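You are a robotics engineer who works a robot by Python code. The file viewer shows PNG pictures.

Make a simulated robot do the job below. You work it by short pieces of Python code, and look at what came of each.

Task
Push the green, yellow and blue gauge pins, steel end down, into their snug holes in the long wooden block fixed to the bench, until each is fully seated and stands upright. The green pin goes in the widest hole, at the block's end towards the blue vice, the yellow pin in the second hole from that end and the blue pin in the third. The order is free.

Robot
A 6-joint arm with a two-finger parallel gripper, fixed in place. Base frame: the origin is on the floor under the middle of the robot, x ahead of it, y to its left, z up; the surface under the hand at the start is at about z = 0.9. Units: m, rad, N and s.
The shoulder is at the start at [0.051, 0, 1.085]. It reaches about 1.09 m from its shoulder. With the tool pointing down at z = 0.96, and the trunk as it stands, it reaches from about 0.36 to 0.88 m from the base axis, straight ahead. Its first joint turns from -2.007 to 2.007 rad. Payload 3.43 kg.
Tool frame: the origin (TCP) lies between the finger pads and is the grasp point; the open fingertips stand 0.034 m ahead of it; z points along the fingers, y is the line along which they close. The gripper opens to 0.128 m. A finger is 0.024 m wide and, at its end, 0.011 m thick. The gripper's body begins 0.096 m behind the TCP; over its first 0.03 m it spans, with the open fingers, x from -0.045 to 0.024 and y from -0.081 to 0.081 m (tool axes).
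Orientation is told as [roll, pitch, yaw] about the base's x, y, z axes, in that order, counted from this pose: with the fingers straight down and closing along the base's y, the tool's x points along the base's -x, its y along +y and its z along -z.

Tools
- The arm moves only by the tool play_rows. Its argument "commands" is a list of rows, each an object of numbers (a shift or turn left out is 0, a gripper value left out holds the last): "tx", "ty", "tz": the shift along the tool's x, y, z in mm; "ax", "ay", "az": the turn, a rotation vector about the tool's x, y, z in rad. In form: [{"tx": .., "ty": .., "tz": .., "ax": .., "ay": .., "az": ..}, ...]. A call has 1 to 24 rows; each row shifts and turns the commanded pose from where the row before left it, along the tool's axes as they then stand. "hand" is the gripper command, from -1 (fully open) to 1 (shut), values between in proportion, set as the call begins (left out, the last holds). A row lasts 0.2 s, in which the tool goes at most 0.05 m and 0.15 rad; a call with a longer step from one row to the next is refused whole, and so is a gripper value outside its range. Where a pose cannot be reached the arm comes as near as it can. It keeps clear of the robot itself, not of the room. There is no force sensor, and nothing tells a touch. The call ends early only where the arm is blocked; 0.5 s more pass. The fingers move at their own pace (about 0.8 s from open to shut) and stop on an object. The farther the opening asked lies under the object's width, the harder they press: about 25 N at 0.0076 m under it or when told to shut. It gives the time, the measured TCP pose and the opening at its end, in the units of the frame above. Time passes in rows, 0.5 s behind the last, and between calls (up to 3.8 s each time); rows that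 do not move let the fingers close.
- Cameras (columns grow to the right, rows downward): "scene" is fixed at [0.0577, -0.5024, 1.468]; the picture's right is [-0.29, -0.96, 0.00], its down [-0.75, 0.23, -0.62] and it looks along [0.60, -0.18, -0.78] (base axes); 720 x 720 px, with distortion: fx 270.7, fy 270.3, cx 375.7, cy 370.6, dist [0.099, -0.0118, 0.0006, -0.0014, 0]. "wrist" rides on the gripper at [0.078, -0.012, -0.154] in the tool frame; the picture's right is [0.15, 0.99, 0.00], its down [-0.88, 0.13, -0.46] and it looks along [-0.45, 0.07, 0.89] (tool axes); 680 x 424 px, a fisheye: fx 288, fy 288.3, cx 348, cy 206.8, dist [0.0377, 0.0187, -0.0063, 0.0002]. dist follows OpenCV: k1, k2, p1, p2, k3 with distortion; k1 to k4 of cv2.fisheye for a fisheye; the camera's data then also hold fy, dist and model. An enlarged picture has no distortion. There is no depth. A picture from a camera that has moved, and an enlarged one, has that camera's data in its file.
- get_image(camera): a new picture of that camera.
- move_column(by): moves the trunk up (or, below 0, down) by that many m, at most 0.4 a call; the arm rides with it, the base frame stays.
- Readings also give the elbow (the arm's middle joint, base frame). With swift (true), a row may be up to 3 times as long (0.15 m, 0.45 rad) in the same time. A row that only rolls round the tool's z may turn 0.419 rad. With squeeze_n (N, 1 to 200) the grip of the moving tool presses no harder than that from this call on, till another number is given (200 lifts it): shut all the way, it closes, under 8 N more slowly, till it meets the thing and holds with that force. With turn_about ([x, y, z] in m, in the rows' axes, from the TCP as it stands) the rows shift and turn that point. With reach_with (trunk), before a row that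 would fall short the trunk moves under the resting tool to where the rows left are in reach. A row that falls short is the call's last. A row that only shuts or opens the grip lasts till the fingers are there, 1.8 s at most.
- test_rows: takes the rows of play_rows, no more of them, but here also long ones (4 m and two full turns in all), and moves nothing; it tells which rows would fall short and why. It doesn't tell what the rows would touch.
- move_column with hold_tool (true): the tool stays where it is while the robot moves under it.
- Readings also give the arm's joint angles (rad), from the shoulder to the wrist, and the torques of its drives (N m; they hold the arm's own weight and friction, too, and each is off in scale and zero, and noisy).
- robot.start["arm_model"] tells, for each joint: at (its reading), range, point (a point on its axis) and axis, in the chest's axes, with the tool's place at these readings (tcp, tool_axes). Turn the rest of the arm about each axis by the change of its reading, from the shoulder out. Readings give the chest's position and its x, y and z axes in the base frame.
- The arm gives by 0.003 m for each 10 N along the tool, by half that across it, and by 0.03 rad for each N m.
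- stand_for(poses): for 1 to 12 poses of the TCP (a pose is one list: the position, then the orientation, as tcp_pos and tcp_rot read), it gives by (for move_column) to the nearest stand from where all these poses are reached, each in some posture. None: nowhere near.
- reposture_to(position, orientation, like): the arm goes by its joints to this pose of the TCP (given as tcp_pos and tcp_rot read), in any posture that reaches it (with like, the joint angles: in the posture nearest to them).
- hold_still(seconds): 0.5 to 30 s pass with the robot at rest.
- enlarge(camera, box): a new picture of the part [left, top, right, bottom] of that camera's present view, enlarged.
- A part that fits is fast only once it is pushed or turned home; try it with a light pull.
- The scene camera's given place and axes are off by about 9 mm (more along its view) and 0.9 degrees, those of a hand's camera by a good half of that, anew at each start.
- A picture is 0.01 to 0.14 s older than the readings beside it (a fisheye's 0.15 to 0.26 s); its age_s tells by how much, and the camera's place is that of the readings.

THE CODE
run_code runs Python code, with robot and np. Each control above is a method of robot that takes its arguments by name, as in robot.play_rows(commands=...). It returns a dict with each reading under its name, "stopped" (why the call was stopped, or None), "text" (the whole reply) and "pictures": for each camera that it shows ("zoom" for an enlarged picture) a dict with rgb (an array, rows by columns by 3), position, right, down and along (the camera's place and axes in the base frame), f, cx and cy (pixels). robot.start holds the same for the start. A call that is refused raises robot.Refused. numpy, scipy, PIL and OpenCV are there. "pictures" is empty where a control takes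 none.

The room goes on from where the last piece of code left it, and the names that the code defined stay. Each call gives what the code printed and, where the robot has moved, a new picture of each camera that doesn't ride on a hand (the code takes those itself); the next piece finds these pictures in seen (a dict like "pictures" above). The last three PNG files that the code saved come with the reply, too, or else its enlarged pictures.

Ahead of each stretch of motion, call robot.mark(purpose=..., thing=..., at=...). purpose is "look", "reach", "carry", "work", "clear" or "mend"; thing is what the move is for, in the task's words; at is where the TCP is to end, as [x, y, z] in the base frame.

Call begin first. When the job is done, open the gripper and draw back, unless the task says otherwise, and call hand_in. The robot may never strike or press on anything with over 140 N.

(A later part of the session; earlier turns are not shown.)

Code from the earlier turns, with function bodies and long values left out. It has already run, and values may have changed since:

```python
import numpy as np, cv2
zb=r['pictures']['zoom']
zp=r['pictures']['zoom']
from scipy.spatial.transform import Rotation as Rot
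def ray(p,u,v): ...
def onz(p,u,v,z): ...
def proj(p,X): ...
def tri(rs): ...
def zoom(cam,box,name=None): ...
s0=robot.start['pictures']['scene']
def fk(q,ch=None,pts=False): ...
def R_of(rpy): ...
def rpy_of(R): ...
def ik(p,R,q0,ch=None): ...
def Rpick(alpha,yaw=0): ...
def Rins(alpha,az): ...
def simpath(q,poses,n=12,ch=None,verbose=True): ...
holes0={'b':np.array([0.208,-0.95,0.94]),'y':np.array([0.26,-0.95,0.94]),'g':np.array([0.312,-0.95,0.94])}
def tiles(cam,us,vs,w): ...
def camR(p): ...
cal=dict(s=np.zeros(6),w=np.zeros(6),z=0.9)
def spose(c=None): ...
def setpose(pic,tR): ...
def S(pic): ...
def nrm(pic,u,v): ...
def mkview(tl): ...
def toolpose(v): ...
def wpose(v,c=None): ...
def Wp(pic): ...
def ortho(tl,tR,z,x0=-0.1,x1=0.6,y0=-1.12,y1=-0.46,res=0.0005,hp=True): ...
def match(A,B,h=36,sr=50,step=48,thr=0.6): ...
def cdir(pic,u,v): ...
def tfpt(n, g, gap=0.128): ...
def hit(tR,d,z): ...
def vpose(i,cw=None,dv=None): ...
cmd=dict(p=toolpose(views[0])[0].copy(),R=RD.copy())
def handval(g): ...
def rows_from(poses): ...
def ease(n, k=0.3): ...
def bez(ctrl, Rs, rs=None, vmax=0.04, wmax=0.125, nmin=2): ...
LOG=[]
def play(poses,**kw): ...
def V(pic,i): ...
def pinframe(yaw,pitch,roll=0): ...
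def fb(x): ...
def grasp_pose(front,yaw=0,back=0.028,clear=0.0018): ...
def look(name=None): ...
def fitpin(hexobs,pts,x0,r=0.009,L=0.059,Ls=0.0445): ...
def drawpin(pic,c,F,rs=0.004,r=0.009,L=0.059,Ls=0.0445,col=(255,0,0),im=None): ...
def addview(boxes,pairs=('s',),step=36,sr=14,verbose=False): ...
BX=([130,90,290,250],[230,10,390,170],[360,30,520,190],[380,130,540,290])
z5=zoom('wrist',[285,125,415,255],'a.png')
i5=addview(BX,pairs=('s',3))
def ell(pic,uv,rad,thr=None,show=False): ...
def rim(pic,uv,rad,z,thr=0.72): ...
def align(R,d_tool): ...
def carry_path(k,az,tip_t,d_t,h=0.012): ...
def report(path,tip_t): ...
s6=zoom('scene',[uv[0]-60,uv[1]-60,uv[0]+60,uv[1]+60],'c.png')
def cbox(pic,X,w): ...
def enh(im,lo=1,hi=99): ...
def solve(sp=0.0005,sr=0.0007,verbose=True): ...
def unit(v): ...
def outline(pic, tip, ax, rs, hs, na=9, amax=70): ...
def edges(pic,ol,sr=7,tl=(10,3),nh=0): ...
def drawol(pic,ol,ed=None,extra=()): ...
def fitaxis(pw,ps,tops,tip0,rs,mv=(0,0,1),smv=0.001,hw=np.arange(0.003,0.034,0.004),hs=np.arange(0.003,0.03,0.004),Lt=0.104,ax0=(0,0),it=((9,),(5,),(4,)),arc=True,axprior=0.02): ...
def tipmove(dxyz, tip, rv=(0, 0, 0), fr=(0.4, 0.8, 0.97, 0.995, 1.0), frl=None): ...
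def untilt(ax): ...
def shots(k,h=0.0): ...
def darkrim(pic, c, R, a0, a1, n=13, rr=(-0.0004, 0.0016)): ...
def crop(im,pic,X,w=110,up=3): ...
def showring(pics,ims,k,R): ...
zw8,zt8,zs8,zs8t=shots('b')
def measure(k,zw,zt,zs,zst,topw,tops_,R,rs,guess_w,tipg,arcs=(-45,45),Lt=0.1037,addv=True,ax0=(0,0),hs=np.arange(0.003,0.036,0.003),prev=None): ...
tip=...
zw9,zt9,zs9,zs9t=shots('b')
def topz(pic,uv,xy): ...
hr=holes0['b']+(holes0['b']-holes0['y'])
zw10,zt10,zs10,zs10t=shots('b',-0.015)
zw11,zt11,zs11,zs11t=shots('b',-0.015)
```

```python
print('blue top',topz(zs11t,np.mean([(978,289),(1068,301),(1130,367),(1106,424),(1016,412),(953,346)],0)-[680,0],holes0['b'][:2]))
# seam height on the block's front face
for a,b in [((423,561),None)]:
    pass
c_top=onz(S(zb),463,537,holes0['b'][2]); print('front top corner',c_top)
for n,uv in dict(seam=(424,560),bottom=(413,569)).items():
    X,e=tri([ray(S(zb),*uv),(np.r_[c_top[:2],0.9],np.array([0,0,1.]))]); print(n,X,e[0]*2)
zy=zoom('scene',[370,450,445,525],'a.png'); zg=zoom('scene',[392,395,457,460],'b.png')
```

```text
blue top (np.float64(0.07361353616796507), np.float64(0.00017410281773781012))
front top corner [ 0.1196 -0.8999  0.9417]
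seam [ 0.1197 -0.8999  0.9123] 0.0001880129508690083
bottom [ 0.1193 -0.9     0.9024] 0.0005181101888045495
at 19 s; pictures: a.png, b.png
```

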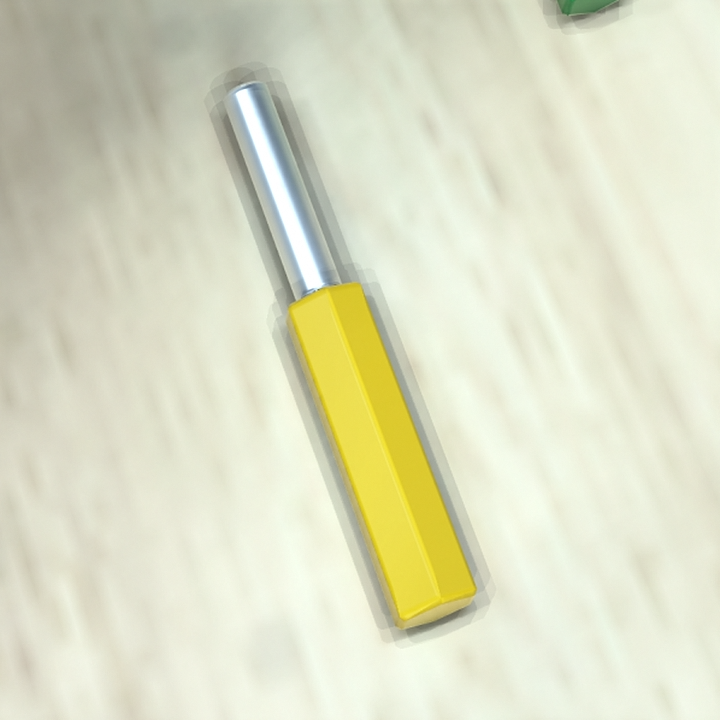

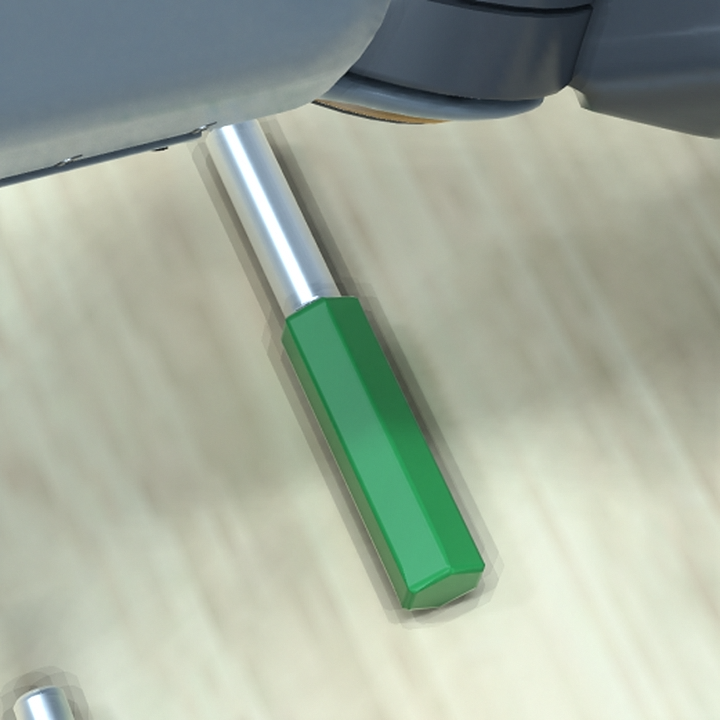

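```python
zc=cal['z']+0.008
py=S(zy); pg=S(zg)
yfit=fitpin([(py,0,0,(441,603)),(py,0,5,(476,592)),(py,0,1,(400,618)),(py,1,0,(329,287)),(py,1,5,(362,284)),(py,1,1,(294,302))],[(py,[0.0445,0,0],(245,90))],[0.206,-0.597,0.908,0,0,0],r=0.0088)
gfit=fitpin([(pg,0,0,(452,571)),(pg,0,5,(485,568)),(pg,0,1,(410,592)),(pg,1,0,(325,297)),(pg,1,5,(358,298)),(pg,1,1,(288,315))],[(S(zp),[0.0445,0,0],(216,75))],[0.306,-0.678,0.908,0,0,0],r=0.0088)
def release(thing,up=0.003):
    p0,R0=cmd['p'].copy(),cmd['R'].copy(); back=-R0[:,2]; u=np.array([0,0,up])
    end=p0+u+back*0.035+[0,0,0.008]
    robot.mark(purpose='clear',thing=thing,at=[float(x) for x in end])
    return play([(p0+u*0.4,R0),(p0+u*0.8,R0),(p0+u,R0),(p0+u+back*0.001,R0),(p0+u+back*0.006,R0),(p0+u+back*0.019+[0,0,0.002],R0),(end,R0)],hand=handval(0.042))
r=release('blue gauge pin')
zs12=zoom('scene',cbox(S(s0),holes0['b']+[0,0,0.035],80),'a.png'); w=look('b.png')
```

```text
[ 0.2043 -0.597   0.9084 -0.0115 -0.0211  0.1075] [ 1.6 -2.5 -1.2  1.2  0.4  0.3  0.8 -0.5 -0.9 -1.1 -3.3  2.   2.6  1.   0.5 -2.1]
[ 0.3041 -0.6772  0.9082 -0.0066 -0.0116  0.0436] [ 0.1 -0.3 -0.6  0.7  0.4 -0.7  1.  -0.7 -0.4 -1.2 -0.9  1.6  1.1  1.9  0.2 -1.2]
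rows 7 stopped None t 20.9 tcp [0.2305, -0.8731, 1.0071] err mm [-0.6 -0.2 -0.1] mrad [0.1 1.  3.6] gap 0.0414 
  q [1.162, 0.925, 0.0, 1.339, -1.869, 0.86, -0.864] tau [0.28, -23.45, 0.66, -14.42, -1.02, 0.68, -0.02] chest [0.0509, -0.001, 1.0848]
from cam: mm [-1.07  1.34 -0.89] mrad [1.2 0.9 0.4]
at 21 s; pictures: scene, a.png, b.png
```

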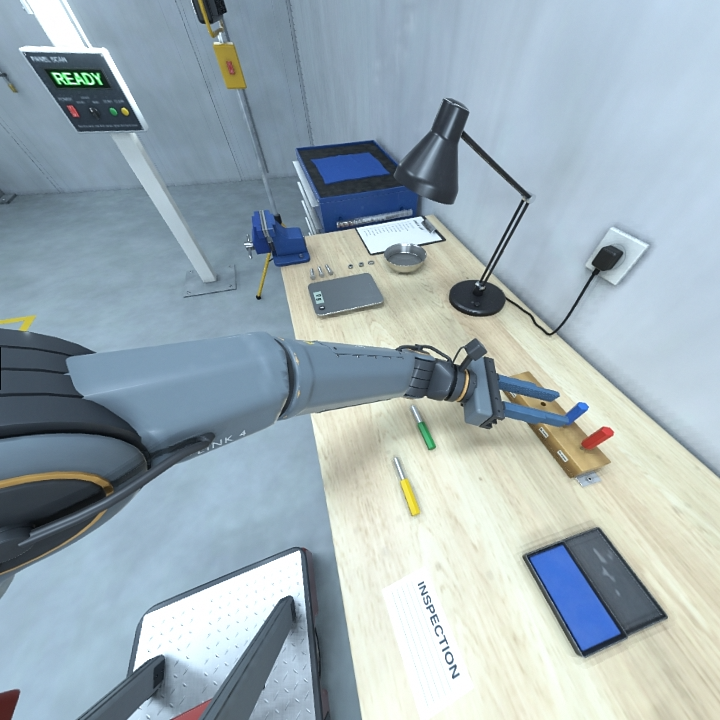

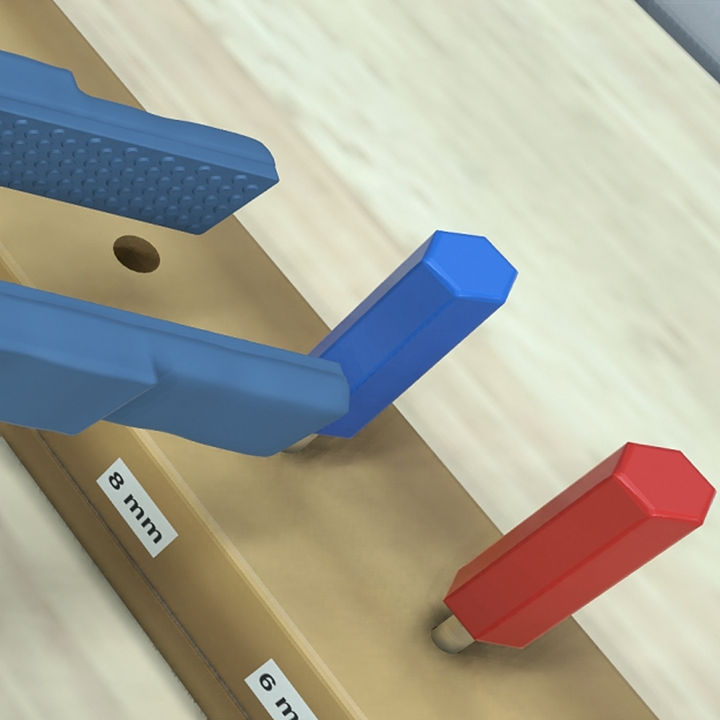

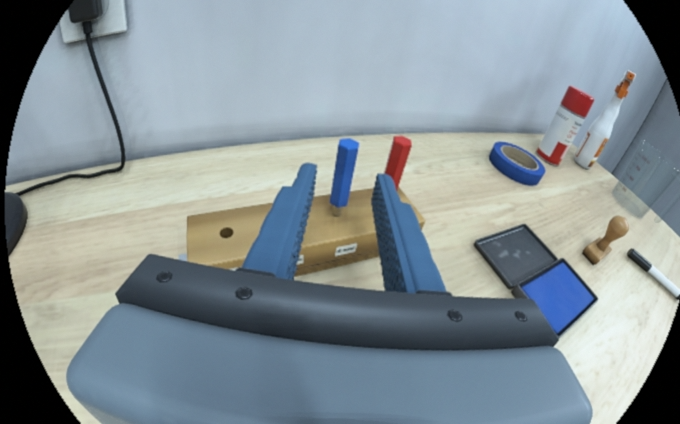

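```python
print('blue top',topz(zs12,np.mean([(437,230),(485,237),(518,272),(505,302),(457,295),(423,261)],0),holes0['b'][:2]))
def reach_path(front,yaw):
    gp,gR=grasp_pose(front,yaw=yaw,clear=0.002); p=cmd['p']; back=-cmd['R'][:,2]
    return bez([p+back*0.09,np.r_[gp[0],gp[1]-0.02,1.03],gp+[0,0,0.09],gp],gR,rs=(0.04,0.82),vmax=0.04,wmax=0.135),gp,gR
path,gp,gR=reach_path([0.2052,-0.597,zc],-0.006); print(len(path),gp); report(path,np.array([0,0,0.034]))
print(robot.test_rows(commands=rows_from(path[:24]))['text'])
```

```text
blue top (np.float64(0.0742268678654947), np.float64(0.0002834886759497944))
23 [ 0.1697 -0.5968  0.9378]
tcp [ 0.233 -0.867  1.009] tip [ 0.219 -0.897  1.   ] step 6 0.0 [ 1.15  0.92  1.35 -1.87  0.87 -0.86]
tcp [ 0.236 -0.857  1.011] tip [ 0.222 -0.887  1.002] step 11 0.011 [ 1.15  0.89  1.38 -1.86  0.88 -0.85]
tcp [ 0.238 -0.846  1.013] tip [ 0.224 -0.876  1.003] step 11 0.047 [ 1.14  0.87  1.4  -1.8   0.87 -0.86]
tcp [ 0.239 -0.833  1.015] tip [ 0.224 -0.862  1.004] step 13 0.066 [ 1.13  0.84  1.42 -1.71  0.86 -0.88]
tcp [ 0.238 -0.819  1.017] tip [ 0.223 -0.846  1.004] step 15 0.086 [ 1.12  0.8   1.44 -1.6   0.85 -0.92]
tcp [ 0.237 -0.803  1.019] tip [ 0.221 -0.829  1.003] step 16 0.106 [ 1.12  0.77  1.45 -1.46  0.84 -0.96]
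tcp [ 0.234 -0.786  1.021] tip [ 0.219 -0.81   1.002] step 17 0.124 [ 1.12  0.73  1.46 -1.3   0.82 -1.02]
tcp [ 0.23  -0.771  1.022] tip [ 0.216 -0.793  1.001] step 16 0.125 [ 1.13  0.7   1.46 -1.14  0.82 -1.09]
tcp [ 0.227 -0.756  1.023] tip [ 0.213 -0.776  0.999] step 15 0.126 [ 1.14  0.67  1.46 -0.98  0.82 -1.16]
tcp [ 0.223 -0.742  1.024] tip [ 0.21  -0.759  0.997] step 15 0.127 [ 1.16  0.64  1.46 -0.82  0.83 -1.22]
tcp [ 0.218 -0.728  1.024] tip [ 0.208 -0.743  0.995] step 15 0.127 [ 1.19  0.62  1.46 -0.66  0.85 -1.28]
tcp [ 0.214 -0.714  1.024] tip [ 0.205 -0.727  0.994] step 15 0.127 [ 1.22  0.6   1.46 -0.51  0.87 -1.34]
tcp [ 0.209 -0.7    1.024] tip [ 0.202 -0.71   0.992] step 15 0.127 [ 1.25  0.58  1.47 -0.37  0.89 -1.39]
tcp [ 0.204 -0.685  1.023] tip [ 0.199 -0.694  0.991] step 15 0.126 [ 1.28  0.56  1.48 -0.24  0.92 -1.44]
tcp [ 0.198 -0.671  1.022] tip [ 0.196 -0.676  0.989] step 16 0.125 [ 1.32  0.54  1.5  -0.11  0.94 -1.48]
tcp [ 0.192 -0.655  1.02 ] tip [ 0.193 -0.659  0.986] step 17 0.123 [ 1.36  0.53  1.53  0.01  0.97 -1.52]
tcp [ 0.185 -0.638  1.016] tip [ 0.189 -0.64   0.982] step 19 0.12 [ 1.4   0.51  1.56  0.13  0.99 -1.56]
tcp [ 0.179 -0.621  1.008] tip [ 0.185 -0.622  0.975] step 19 0.101 [ 1.44  0.5   1.61  0.22  0.99 -1.59]
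tcp [ 0.173 -0.608  0.995] tip [ 0.182 -0.608  0.962] step 20 0.071 [ 1.47  0.5   1.65  0.29  0.98 -1.63]
tcp [ 0.17  -0.599  0.974] tip [ 0.179 -0.599  0.941] step 24 0.0 [ 1.47  0.5   1.7   0.3   0.93 -1.65]
tcp [ 0.17  -0.597  0.956] tip [ 0.178 -0.597  0.923] step 18 0.0 [ 1.47  0.52  1.72  0.31  0.9  -1.66]
tcp [ 0.17  -0.597  0.944] tip [ 0.178 -0.597  0.911] step 12 0.0 [ 1.47  0.54  1.73  0.32  0.88 -1.67]
tcp [ 0.17  -0.597  0.938] tip [ 0.178 -0.597  0.905] step 6 0.0 [ 1.47  0.54  1.73  0.32  0.86 -1.68]
every row is in reach
at 21 s; pictures: scene
```

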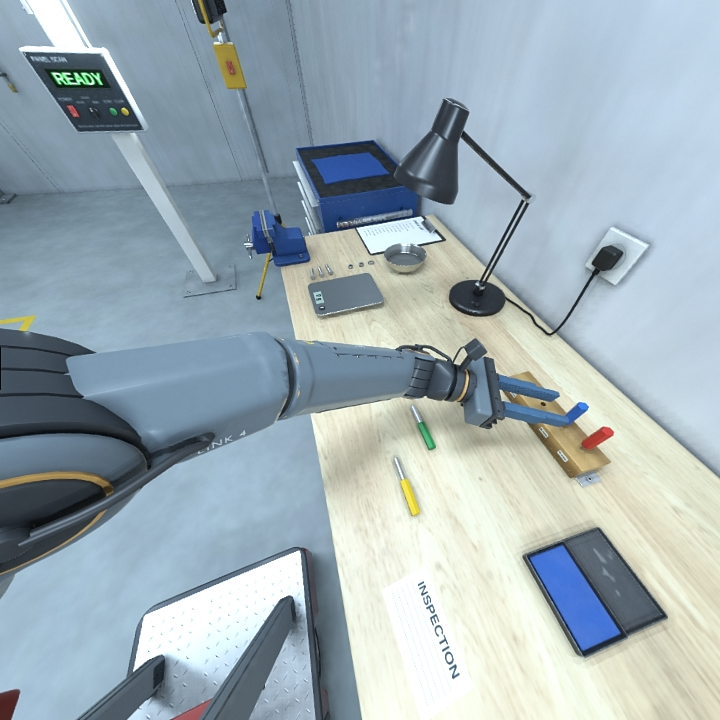

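```python
robot.mark(purpose='reach',thing='yellow gauge pin',at=[float(x) for x in gp])
r=play(path)
w=look(); z13=zoom('wrist',[285,125,415,255],'a.png')
```

```text
rows 23 stopped None t 25.9 tcp [0.1694, -0.5967, 0.9397] err mm [-0.3  0.1  1.9] mrad [-2.9  6.4  2.3] gap 0.0414 
  q [1.473, 0.541, 0.0, 1.735, 0.316, 0.864, -1.676] tau [1.3, -17.22, 0.69, -12.23, 0.2, -0.05, -0.01] chest [0.0509, -0.0009, 1.0849]
from cam: mm [-0.24  0.73  0.33] mrad [-3.5  5.1  2.5]
at 26 s; pictures: scene, a.png
```

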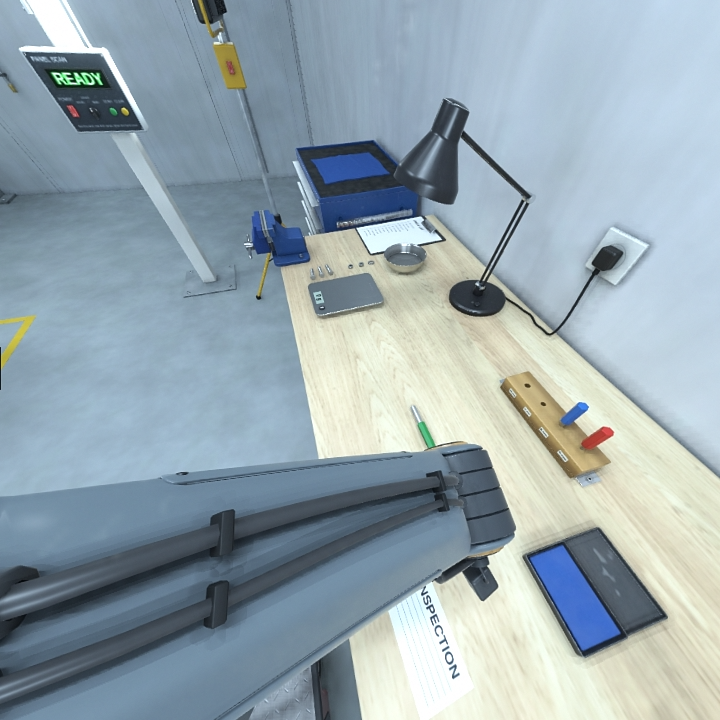

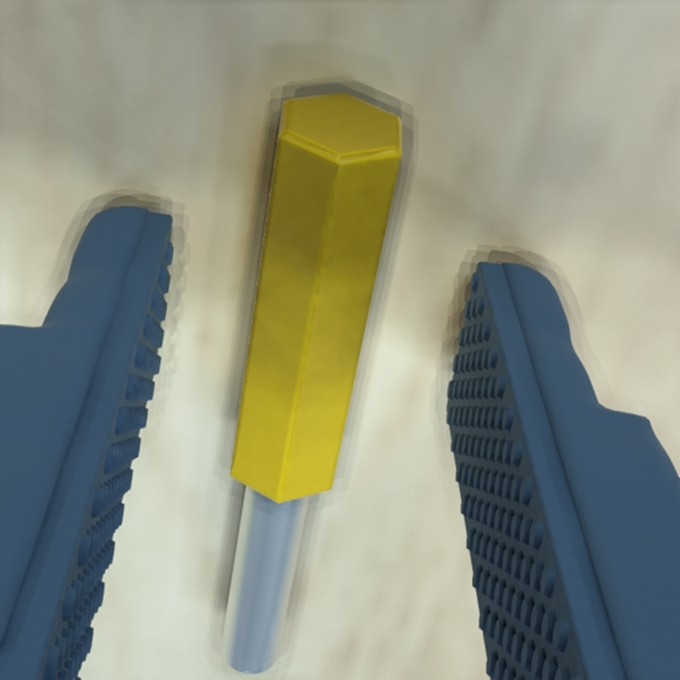

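```python
r=play([(cmd['p'].copy(),cmd['R'].copy())],hand=1.0)
w=look(); z14=zoom('wrist',[285,125,415,255],'a.png')
i14=addview(BX,pairs=('s',4))
```

```text
rows 1 stopped None t 26.9 tcp [0.1696, -0.5972, 0.938] err mm [-0.1 -0.4  0.2] mrad [-1.9  6.4  2.5] gap 0.0165 
  q [1.473, 0.543, 0.0, 1.733, 0.316, 0.864, -1.676] tau [0.31, -17.47, 0.78, -13.02, 0.24, 0.02, -0.02] chest [0.0509, -0.0009, 1.0848]
from cam: mm [0.13 0.38 0.11] mrad [-2.2  4.5  3.1]
view 8 [54, 23] dv [-0.47  0.17 -0.37  0.29  0.4   0.09] z 0.9000255317566267
at 27 s; pictures: scene, a.png
```

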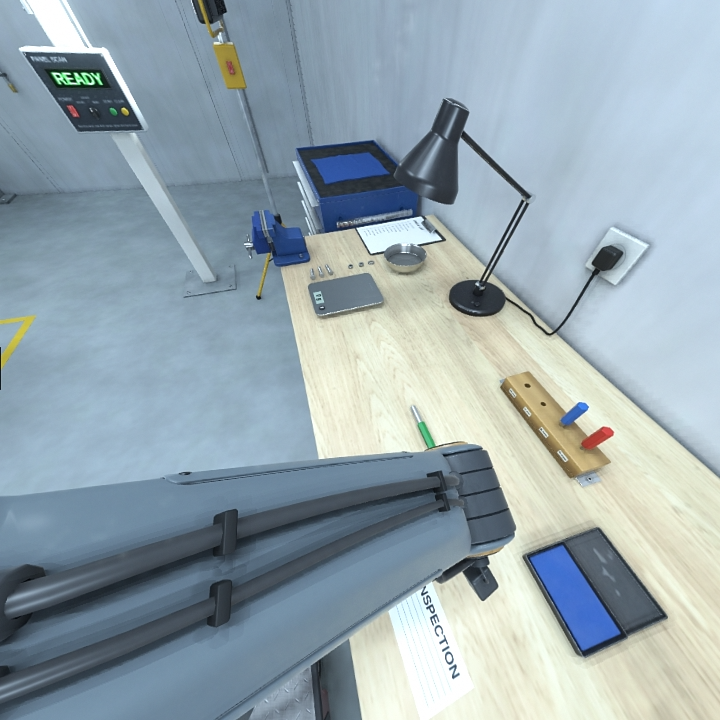

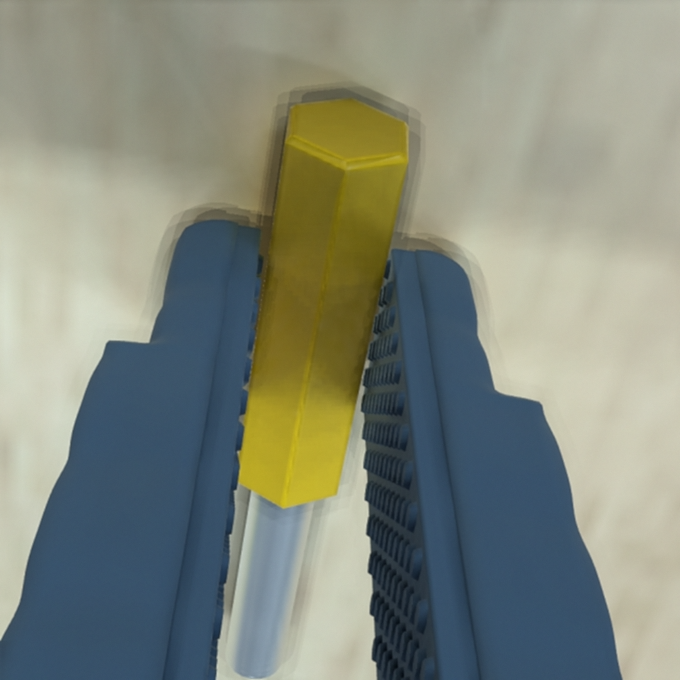

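```python
def inhand(zz,i,hexo,tipuv,rs,x0):
    pw=V(zz,i); f=fitpin([(pw,)+h for h in hexo],[(pw,[0.0445,0,rs-0.0004],tipuv)],x0,r=0.0088)
    tp,tR=toolpose(vpose(i)[1]); F=pinframe(*f[3:]); c=tR.T@(f[:3]-tp); d=tR.T@F[:,0]; print('front',c,'dir',d,'tip',c+d*0.0445); return c+d*0.0445,d
tb,db=inhand(z5,i5,[(0,0,(346,161)),(0,1,(410,152)),(0,2,(411,118)),(0,3,(356,91)),(0,4,(295,98)),(0,5,(288,131)),(1,0,(283,501)),(1,1,(337,489))],(249,667),0.004,[0.18,-0.68,0.908,0,0,0])
ty,dy=inhand(z14,i14,[(0,0,(344,168)),(0,1,(408,158)),(0,2,(408,123)),(0,3,(352,98)),(0,4,(292,105)),(0,5,(286,139)),(1,0,(283,508)),(1,1,(337,495))],(254,678),0.005,[0.205,-0.597,0.908,0,0,0])
for j,l in enumerate(LOG[5:10]): print(j+5,'cmd tip - hole',((l['p']+l['R']@tb-holes0['b'])*1e3).round(2),'axis',(l['R']@db*1e3).round(1))
```

```text
[ 0.1855 -0.6683  0.9082  0.0115 -0.0039  0.0344] [ 1.1 -1.3 -0.6  0.3  0.3 -0.1 -0.8  0.5  0.  -0.6  0.8  0.2 -0.5  1.3 -2.   1.3  1.7 -1.5 -0.1 -0.4]
front [-0.0262 -0.0001  0.0364] dir [-0.9708 -0.0038  0.2398] tip [-0.0694 -0.0002  0.047 ]
[ 0.2044 -0.5961  0.9087  0.0025 -0.0021  0.0222] [ 0.8 -1.5 -1.3  0.2  0.   0.9 -0.3  0.3 -0.1 -0.   0.3 -0.2  1.3  0.6 -0.5  1.  -0.3 -1.5  0.9 -0.2]
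front [-0.0272  0.0003  0.0363] dir [-0.972   0.0054  0.235 ] tip [-0.0705  0.0005  0.0468]
5 cmd tip - hole [ 0.84  1.37 12.07] axis [    3.6    -1.2 -1000. ]
6 cmd tip - hole [ 0.71 -0.29  0.56] axis [    5.7     2.8 -1000. ]
7 cmd tip - hole [ 1.04 -0.85 -2.44] axis [    5.7     2.8 -1000. ]
8 cmd tip - hole [ 0.64 -0.24 -1.94] axis [    5.7     2.8 -1000. ]
9 cmd tip - hole [  0.64  -0.24 -29.94] axis [    5.7     2.8 -1000. ]
at 27 s; pictures: none, as the robot has not moved
```

```python
Rb=LOG[8]['R']
def ins_pose(k,t,d,h,az=-115,off=(0.00085,-0.00055)):
    d=unit(db+0.6*(d-db)); R=Rot.from_rotvec([0,0,np.radians(az+115)]).as_matrix()@Rb
    want=R@db; have=R@d; R=Rot.from_rotvec(np.cross(have,want)).as_matrix()@R
    return holes0[k]+[off[0],off[1],h]-R@t,R
def carry2(tgt,Ri):
    p=cmd['p']
    path=bez([p+[0,0,0.10],np.r_[tgt[0]+0.02,(p[1]+tgt[1])/2,1.065],tgt+[0.004,0.008,0.055],tgt+[0,0,0.0012]],Ri,rs=(0.07,0.88),vmax=0.045,wmax=0.143)
    return path+[(tgt+[0,0,0.0001],Ri),(tgt,Ri)]
tgt,Ri=ins_pose('y',ty,dy,0.005)
path=carry2(tgt,Ri); print(len(path)); report(path,ty)
t_=robot.test_rows(commands=rows_from(path[:24]))['text']; print(t_)
if len(path)<=24 and 'every row' in t_:
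    robot.mark(purpose='carry',thing='yellow gauge pin',at=[float(x) for x in tgt])
    r=play(path); zw15,zt15,zs15,zs15t=shots('y',0.005)
```

```text
24
tcp [ 0.17  -0.597  0.945] tip [ 0.25  -0.597  0.916] step 7 0.0 [ 1.47  0.54  1.73  0.32  0.88 -1.67]
tcp [ 0.172 -0.599  0.958] tip [ 0.251 -0.599  0.93 ] step 14 0.0 [ 1.47  0.52  1.71  0.31  0.9  -1.66]
tcp [ 0.176 -0.605  0.973] tip [ 0.255 -0.604  0.943] step 17 0.033 [ 1.45  0.51  1.69  0.27  0.92 -1.63]
tcp [ 0.182 -0.614  0.987] tip [ 0.259 -0.612  0.953] step 17 0.068 [ 1.43  0.5   1.66  0.2   0.93 -1.59]
tcp [ 0.189 -0.626  1.   ] tip [ 0.264 -0.622  0.96 ] step 19 0.091 [ 1.39  0.5   1.62  0.11  0.93 -1.55]
tcp [ 0.198 -0.641  1.012] tip [ 0.268 -0.635  0.966] step 21 0.114 [ 1.34  0.51  1.58 -0.    0.93 -1.5 ]
tcp [ 0.206 -0.657  1.021] tip [ 0.272 -0.65   0.968] step 21 0.128 [ 1.3   0.52  1.55 -0.13  0.92 -1.45]
tcp [ 0.214 -0.673  1.029] tip [ 0.274 -0.666  0.97 ] step 19 0.13 [ 1.26  0.53  1.52 -0.27  0.91 -1.4 ]
tcp [ 0.222 -0.689  1.036] tip [ 0.275 -0.682  0.97 ] step 19 0.131 [ 1.22  0.55  1.49 -0.41  0.9  -1.36]
tcp [ 0.229 -0.705  1.041] tip [ 0.275 -0.699  0.97 ] step 18 0.132 [ 1.18  0.57  1.47 -0.55  0.89 -1.31]
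tcp [ 0.235 -0.721  1.046] tip [ 0.274 -0.717  0.971] step 18 0.132 [ 1.15  0.59  1.46 -0.7   0.88 -1.26]
tcp [ 0.241 -0.738  1.05 ] tip [ 0.272 -0.737  0.971] step 18 0.132 [ 1.13  0.62  1.45 -0.85  0.87 -1.22]
tcp [ 0.247 -0.755  1.053] tip [ 0.27  -0.757  0.972] step 18 0.132 [ 1.11  0.65  1.44 -1.    0.87 -1.17]
tcp [ 0.253 -0.773  1.056] tip [ 0.268 -0.779  0.973] step 19 0.131 [ 1.09  0.68  1.42 -1.15  0.87 -1.12]
tcp [ 0.258 -0.792  1.058] tip [ 0.266 -0.802  0.975] step 20 0.13 [ 1.09  0.72  1.41 -1.31  0.87 -1.08]
tcp [ 0.262 -0.813  1.06 ] tip [ 0.263 -0.828  0.976] step 21 0.127 [ 1.09  0.76  1.39 -1.46  0.87 -1.04]
tcp [ 0.266 -0.834  1.06 ] tip [ 0.261 -0.854  0.978] step 22 0.112 [ 1.09  0.81  1.35 -1.59  0.88 -1.01]
tcp [ 0.268 -0.855  1.058] tip [ 0.259 -0.878  0.977] step 21 0.088 [ 1.1   0.85  1.31 -1.69  0.88 -1.  ]
tcp [ 0.269 -0.875  1.054] tip [ 0.257 -0.901  0.974] step 21 0.052 [ 1.11  0.9   1.25 -1.75  0.87 -1.  ]
tcp [ 0.269 -0.894  1.045] tip [ 0.257 -0.919  0.965] step 21 0.0 [ 1.13  0.96  1.17 -1.73  0.86 -1.03]
tcp [ 0.268 -0.902  1.034] tip [ 0.256 -0.928  0.955] step 14 0.0 [ 1.13  0.99  1.14 -1.73  0.85 -1.04]
tcp [ 0.267 -0.904  1.028] tip [ 0.255 -0.93   0.948] step 7 0.0 [ 1.13  1.    1.13 -1.74  0.85 -1.03]
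tcp [ 0.267 -0.904  1.027] tip [ 0.255 -0.93   0.947] step 1 0.0 [ 1.13  1.    1.13 -1.74  0.85 -1.03]
tcp [ 0.267 -0.904  1.027] tip [ 0.255 -0.93   0.947] step 0 0.0 [ 1.13  1.    1.13 -1.74  0.85 -1.03]
every row is in reach
rows 24 stopped None t 32.1 tcp [0.2667, -0.9034, 1.0257] err mm [-0.4  1.  -0.8] mrad [3.8 2.  1.3] gap 0.0165 
  q [1.134, 1.004, 0.0, 1.126, -1.735, 0.85, -1.038] tau [0.74, -24.94, 1.07, -15.54, -1.42, 0.57, 0.06] chest [0.0509, -0.001, 1.0848]
from cam: mm [-0.18 -0.47 -0.91] mrad [5.6 0.3 2.7]
at 32 s; pictures: scene, a.png, b.png, c.png
```

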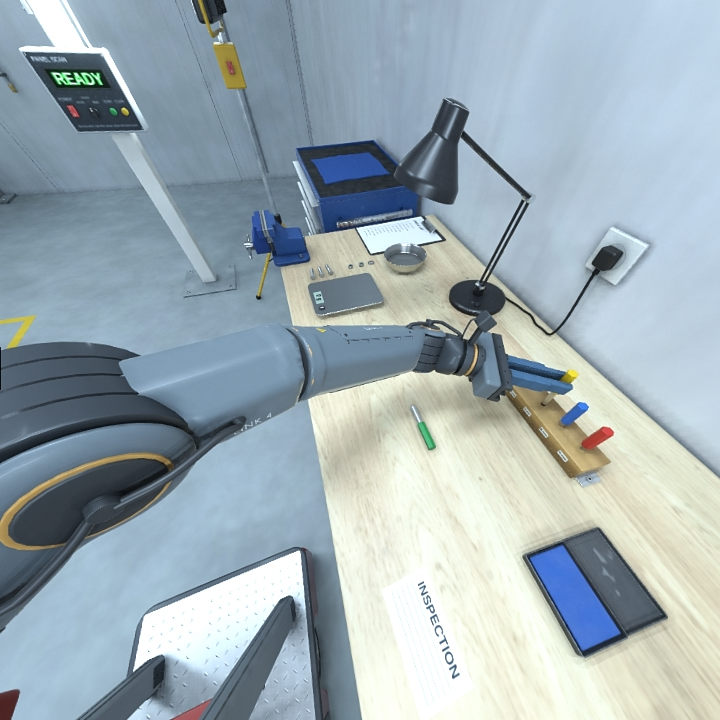

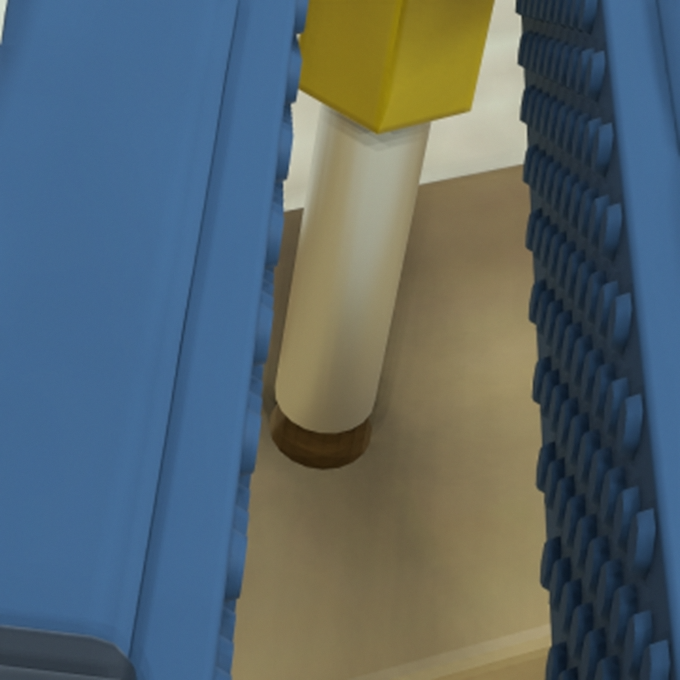

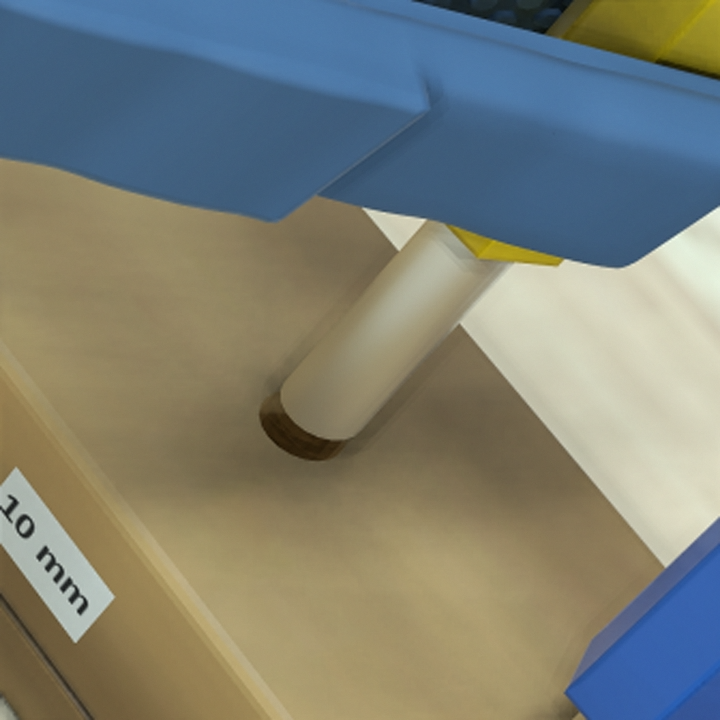

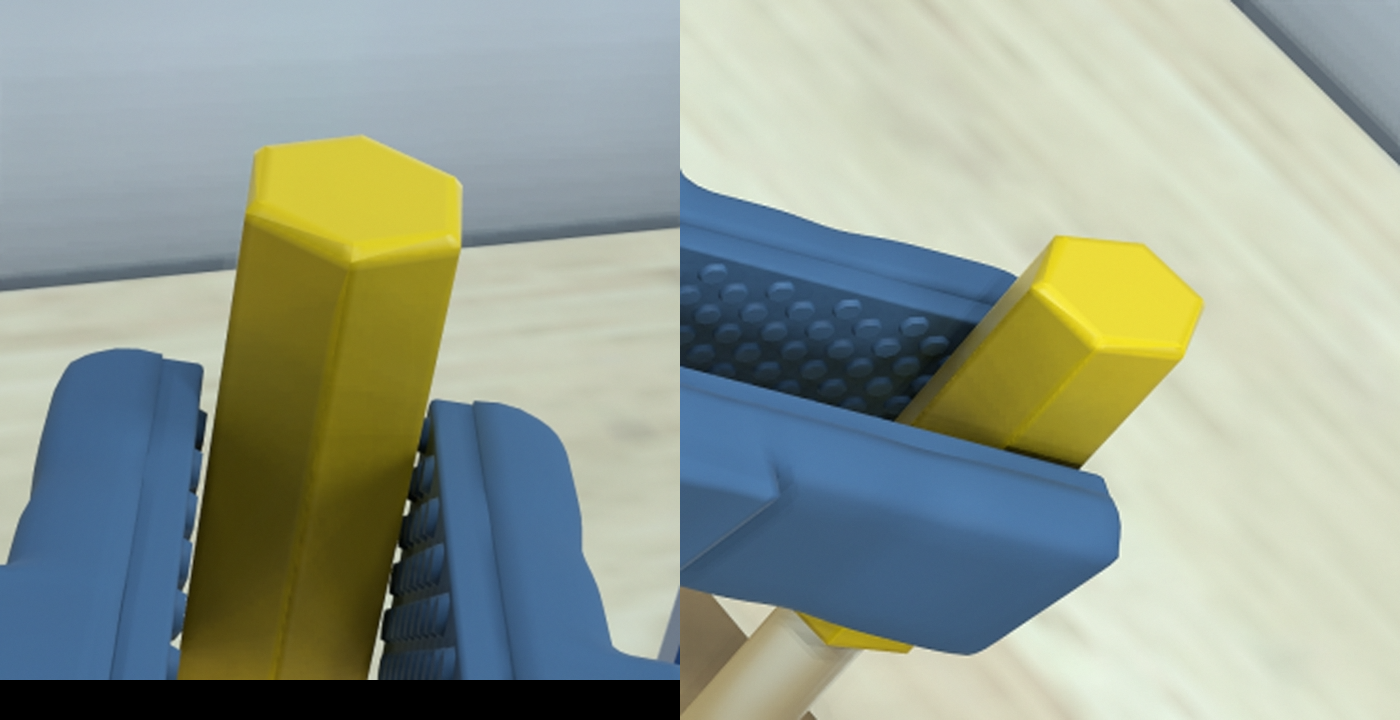

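```python
topw_y=np.mean([(352,256),(457,243),(459,182),(363,135),(259,149),(248,211)],0)
tip,ax=measure('y',zw15,zt15,zs15,zs15t,topw_y,np.mean([(1056,236),(1143,243),(1204,303),(1181,357),(1095,348),(1035,288)],0)-[680,0],0.0051,0.005,(320.5,429),[0.0003,0,0.005],arcs=(-75,75),prev=('s',7))
```

```text
view 9 [98, 116] dv [-0.43  0.36  0.48 -1.1   1.63 -1.77] z 0.8997137540759803
rim res [ 0.42  0.04 -0.03 -0.02 -0.01 -0.   -0.    0.03  0.01 -0.03  0.02 -0.    0.01]
hole seen by wrist - hole mm [-0.0401  0.176   0.    ] [319.9965 427.6611]
tip [ 0.2544 -0.9302  0.9463] tilt mrad [-5.1 -4.7] stale mm [ 0.03 -0.1   0.19] L 103.66 dia 9.88 rms 0.92 sd [0.07 0.15 0.18 0.98 1.64]
tip - hole mm [-0.0419 -0.2741  4.742 ]
at 32 s; pictures: a.png
```

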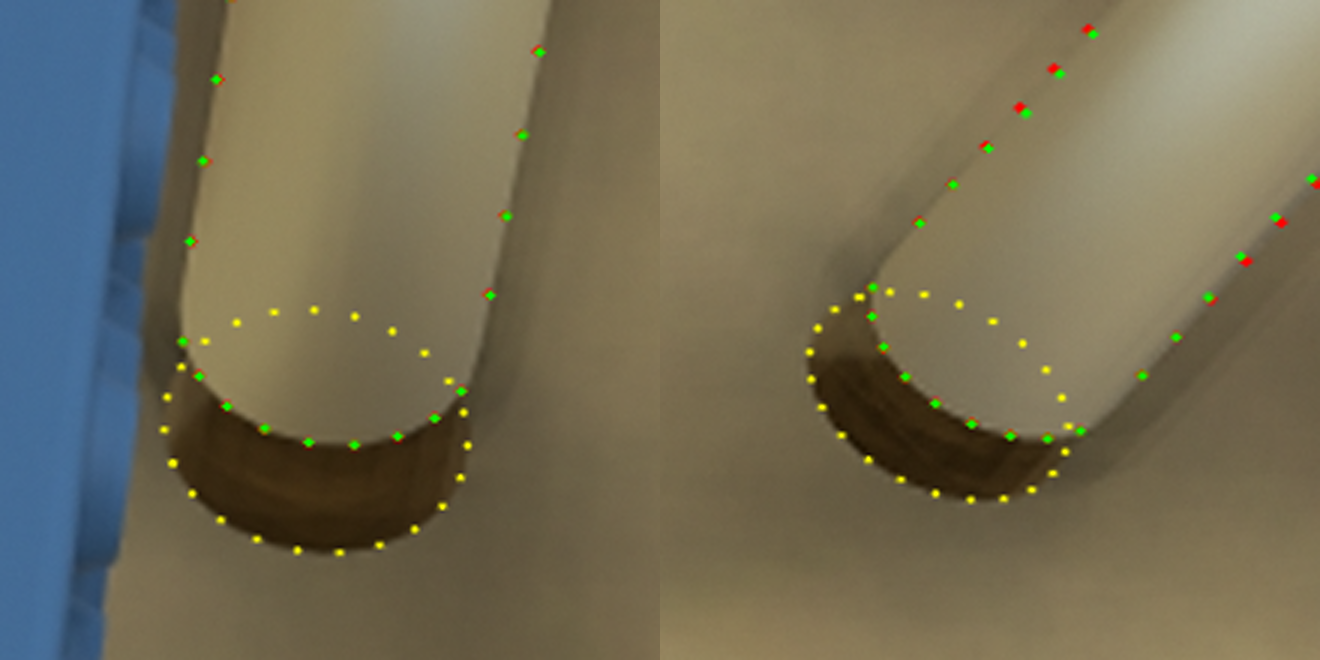

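```python
robot.mark(purpose='work',thing='yellow gauge pin',at=[float(x) for x in cmd['p']+[0,0.0003,-0.036]])
r=play(tipmove([0.0,0.0003,-0.006],tip,fr=(0.25,0.5,0.7,0.88,1.0),frl=(0.7,1,1,1,1)))
zw16,zt16,zs16,zs16t=shots('y',0.0)
```

```text
rows 5 stopped None t 33.3 tcp [0.2669, -0.9028, 1.0211] err mm [-0.2  1.3  0.6] mrad [ 3.   2.7 -2.7] gap 0.0165 
  q [1.134, 1.009, 0.0, 1.131, -1.745, 0.855, -1.025] tau [-0.51, -24.68, 0.51, -15.08, -1.12, 0.54, -0.2] chest [0.0509, -0.001, 1.0849]
from cam: mm [-1.9   0.38  0.84] mrad [ 3.3  1.7 -0.3]
at 33 s; pictures: scene, a.png, b.png, c.png
```

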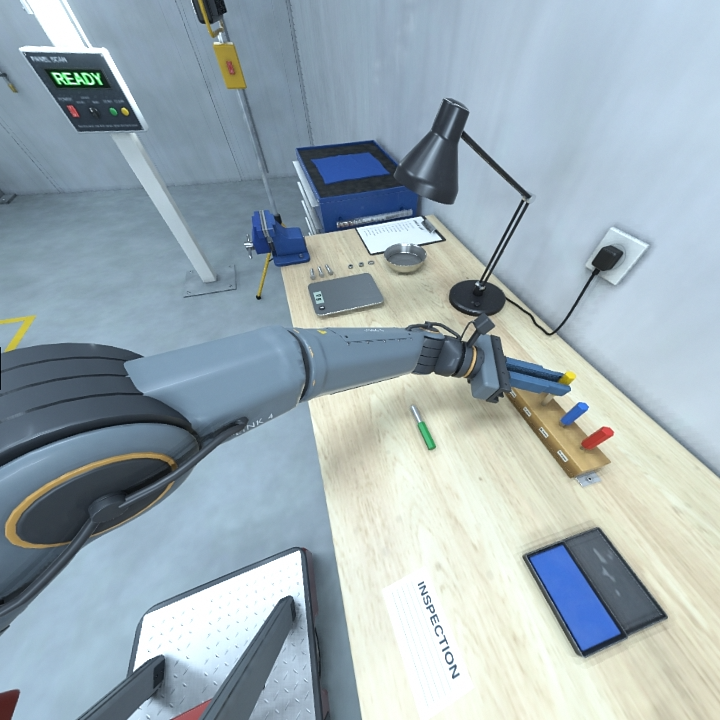

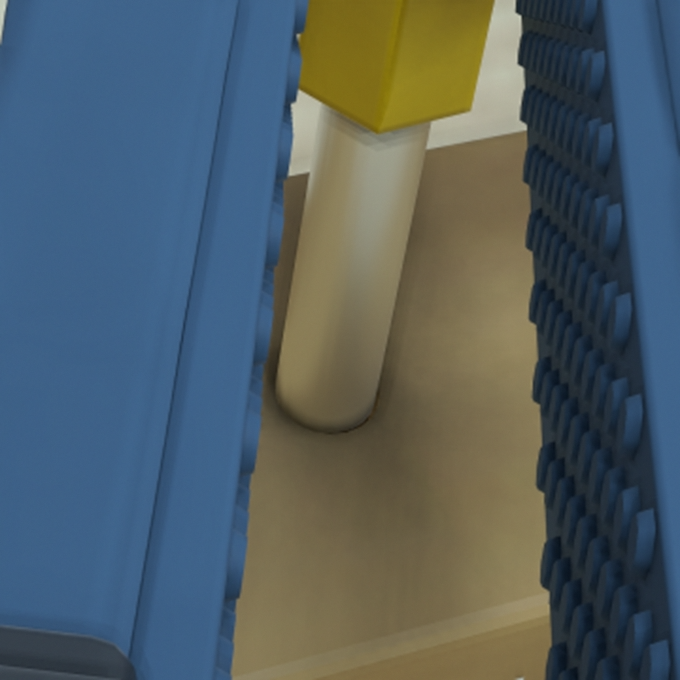

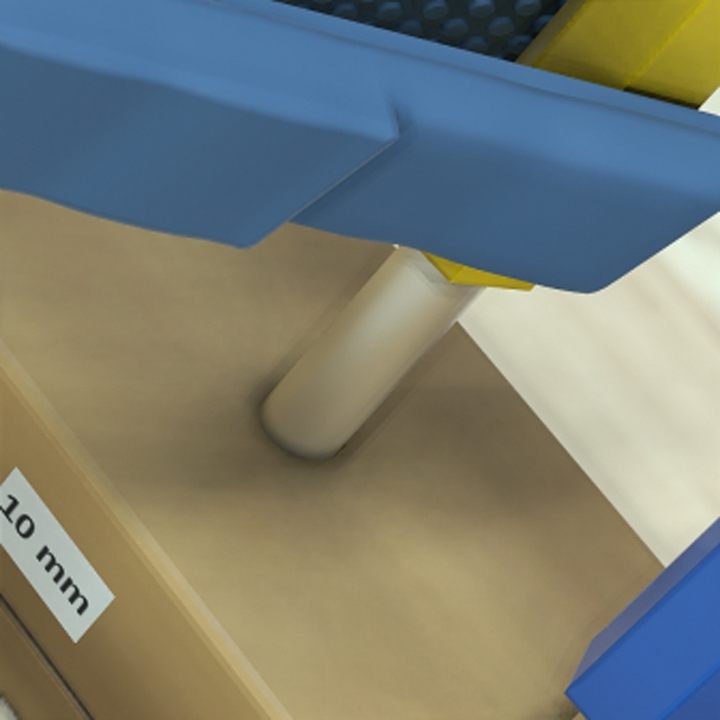

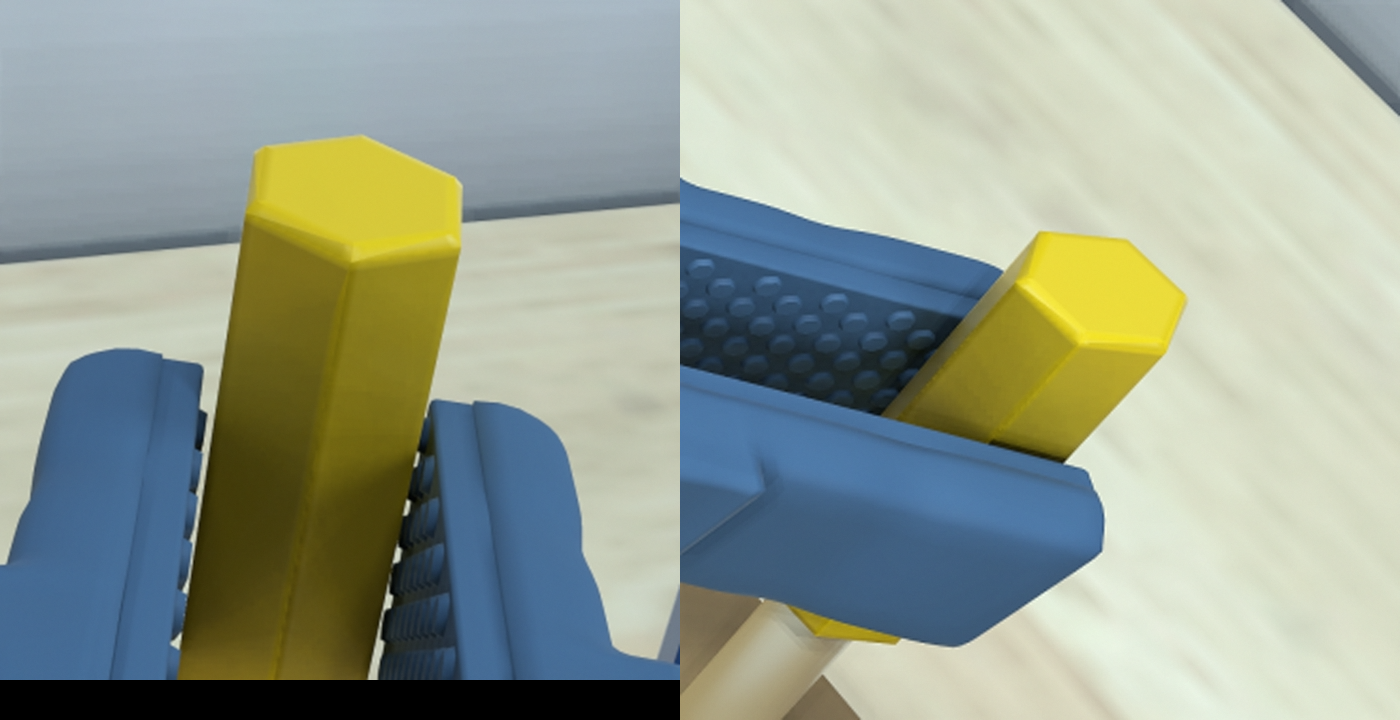

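```python
h,e=topz(zs16t,np.mean([(1039,231),(1127,238),(1187,298),(1164,354),(1079,344),(1018,284)],0)-[680,0],holes0['y'][:2]); print(h,e)
dz=-(0.0285+0.003)
r=play(tipmove([0,0,dz],holes0['y'],untilt(ax)*0.5,fr=(0.06,0.18,0.34,0.51,0.67,0.80,0.90,0.97,1.0),frl=(0.3,0.6,0.9,1,1,1,1,1,1)))
zw17,zt17,zs17,zs17t=shots('y',-0.015)
```

```text
0.10281892699863426 0.00045443342892767654
rows 9 stopped None t 35.2 tcp [0.2664, -0.9035, 0.9922] err mm [-0.9  0.4  3.3] mrad [-6.3  5.9 -3.7] gap 0.0165 
  q [1.133, 1.052, 0.0, 1.127, -1.791, 0.869, -0.965] tau [0.65, -22.15, 1.44, -11.71, -0.34, -0.12, 0.12] chest [0.0508, -0.0007, 1.0849]
from cam: mm [-1.13 -0.01  3.47] mrad [-6.3  4.8  0.5]
at 35 s; pictures: scene, a.png, b.png, c.png
```

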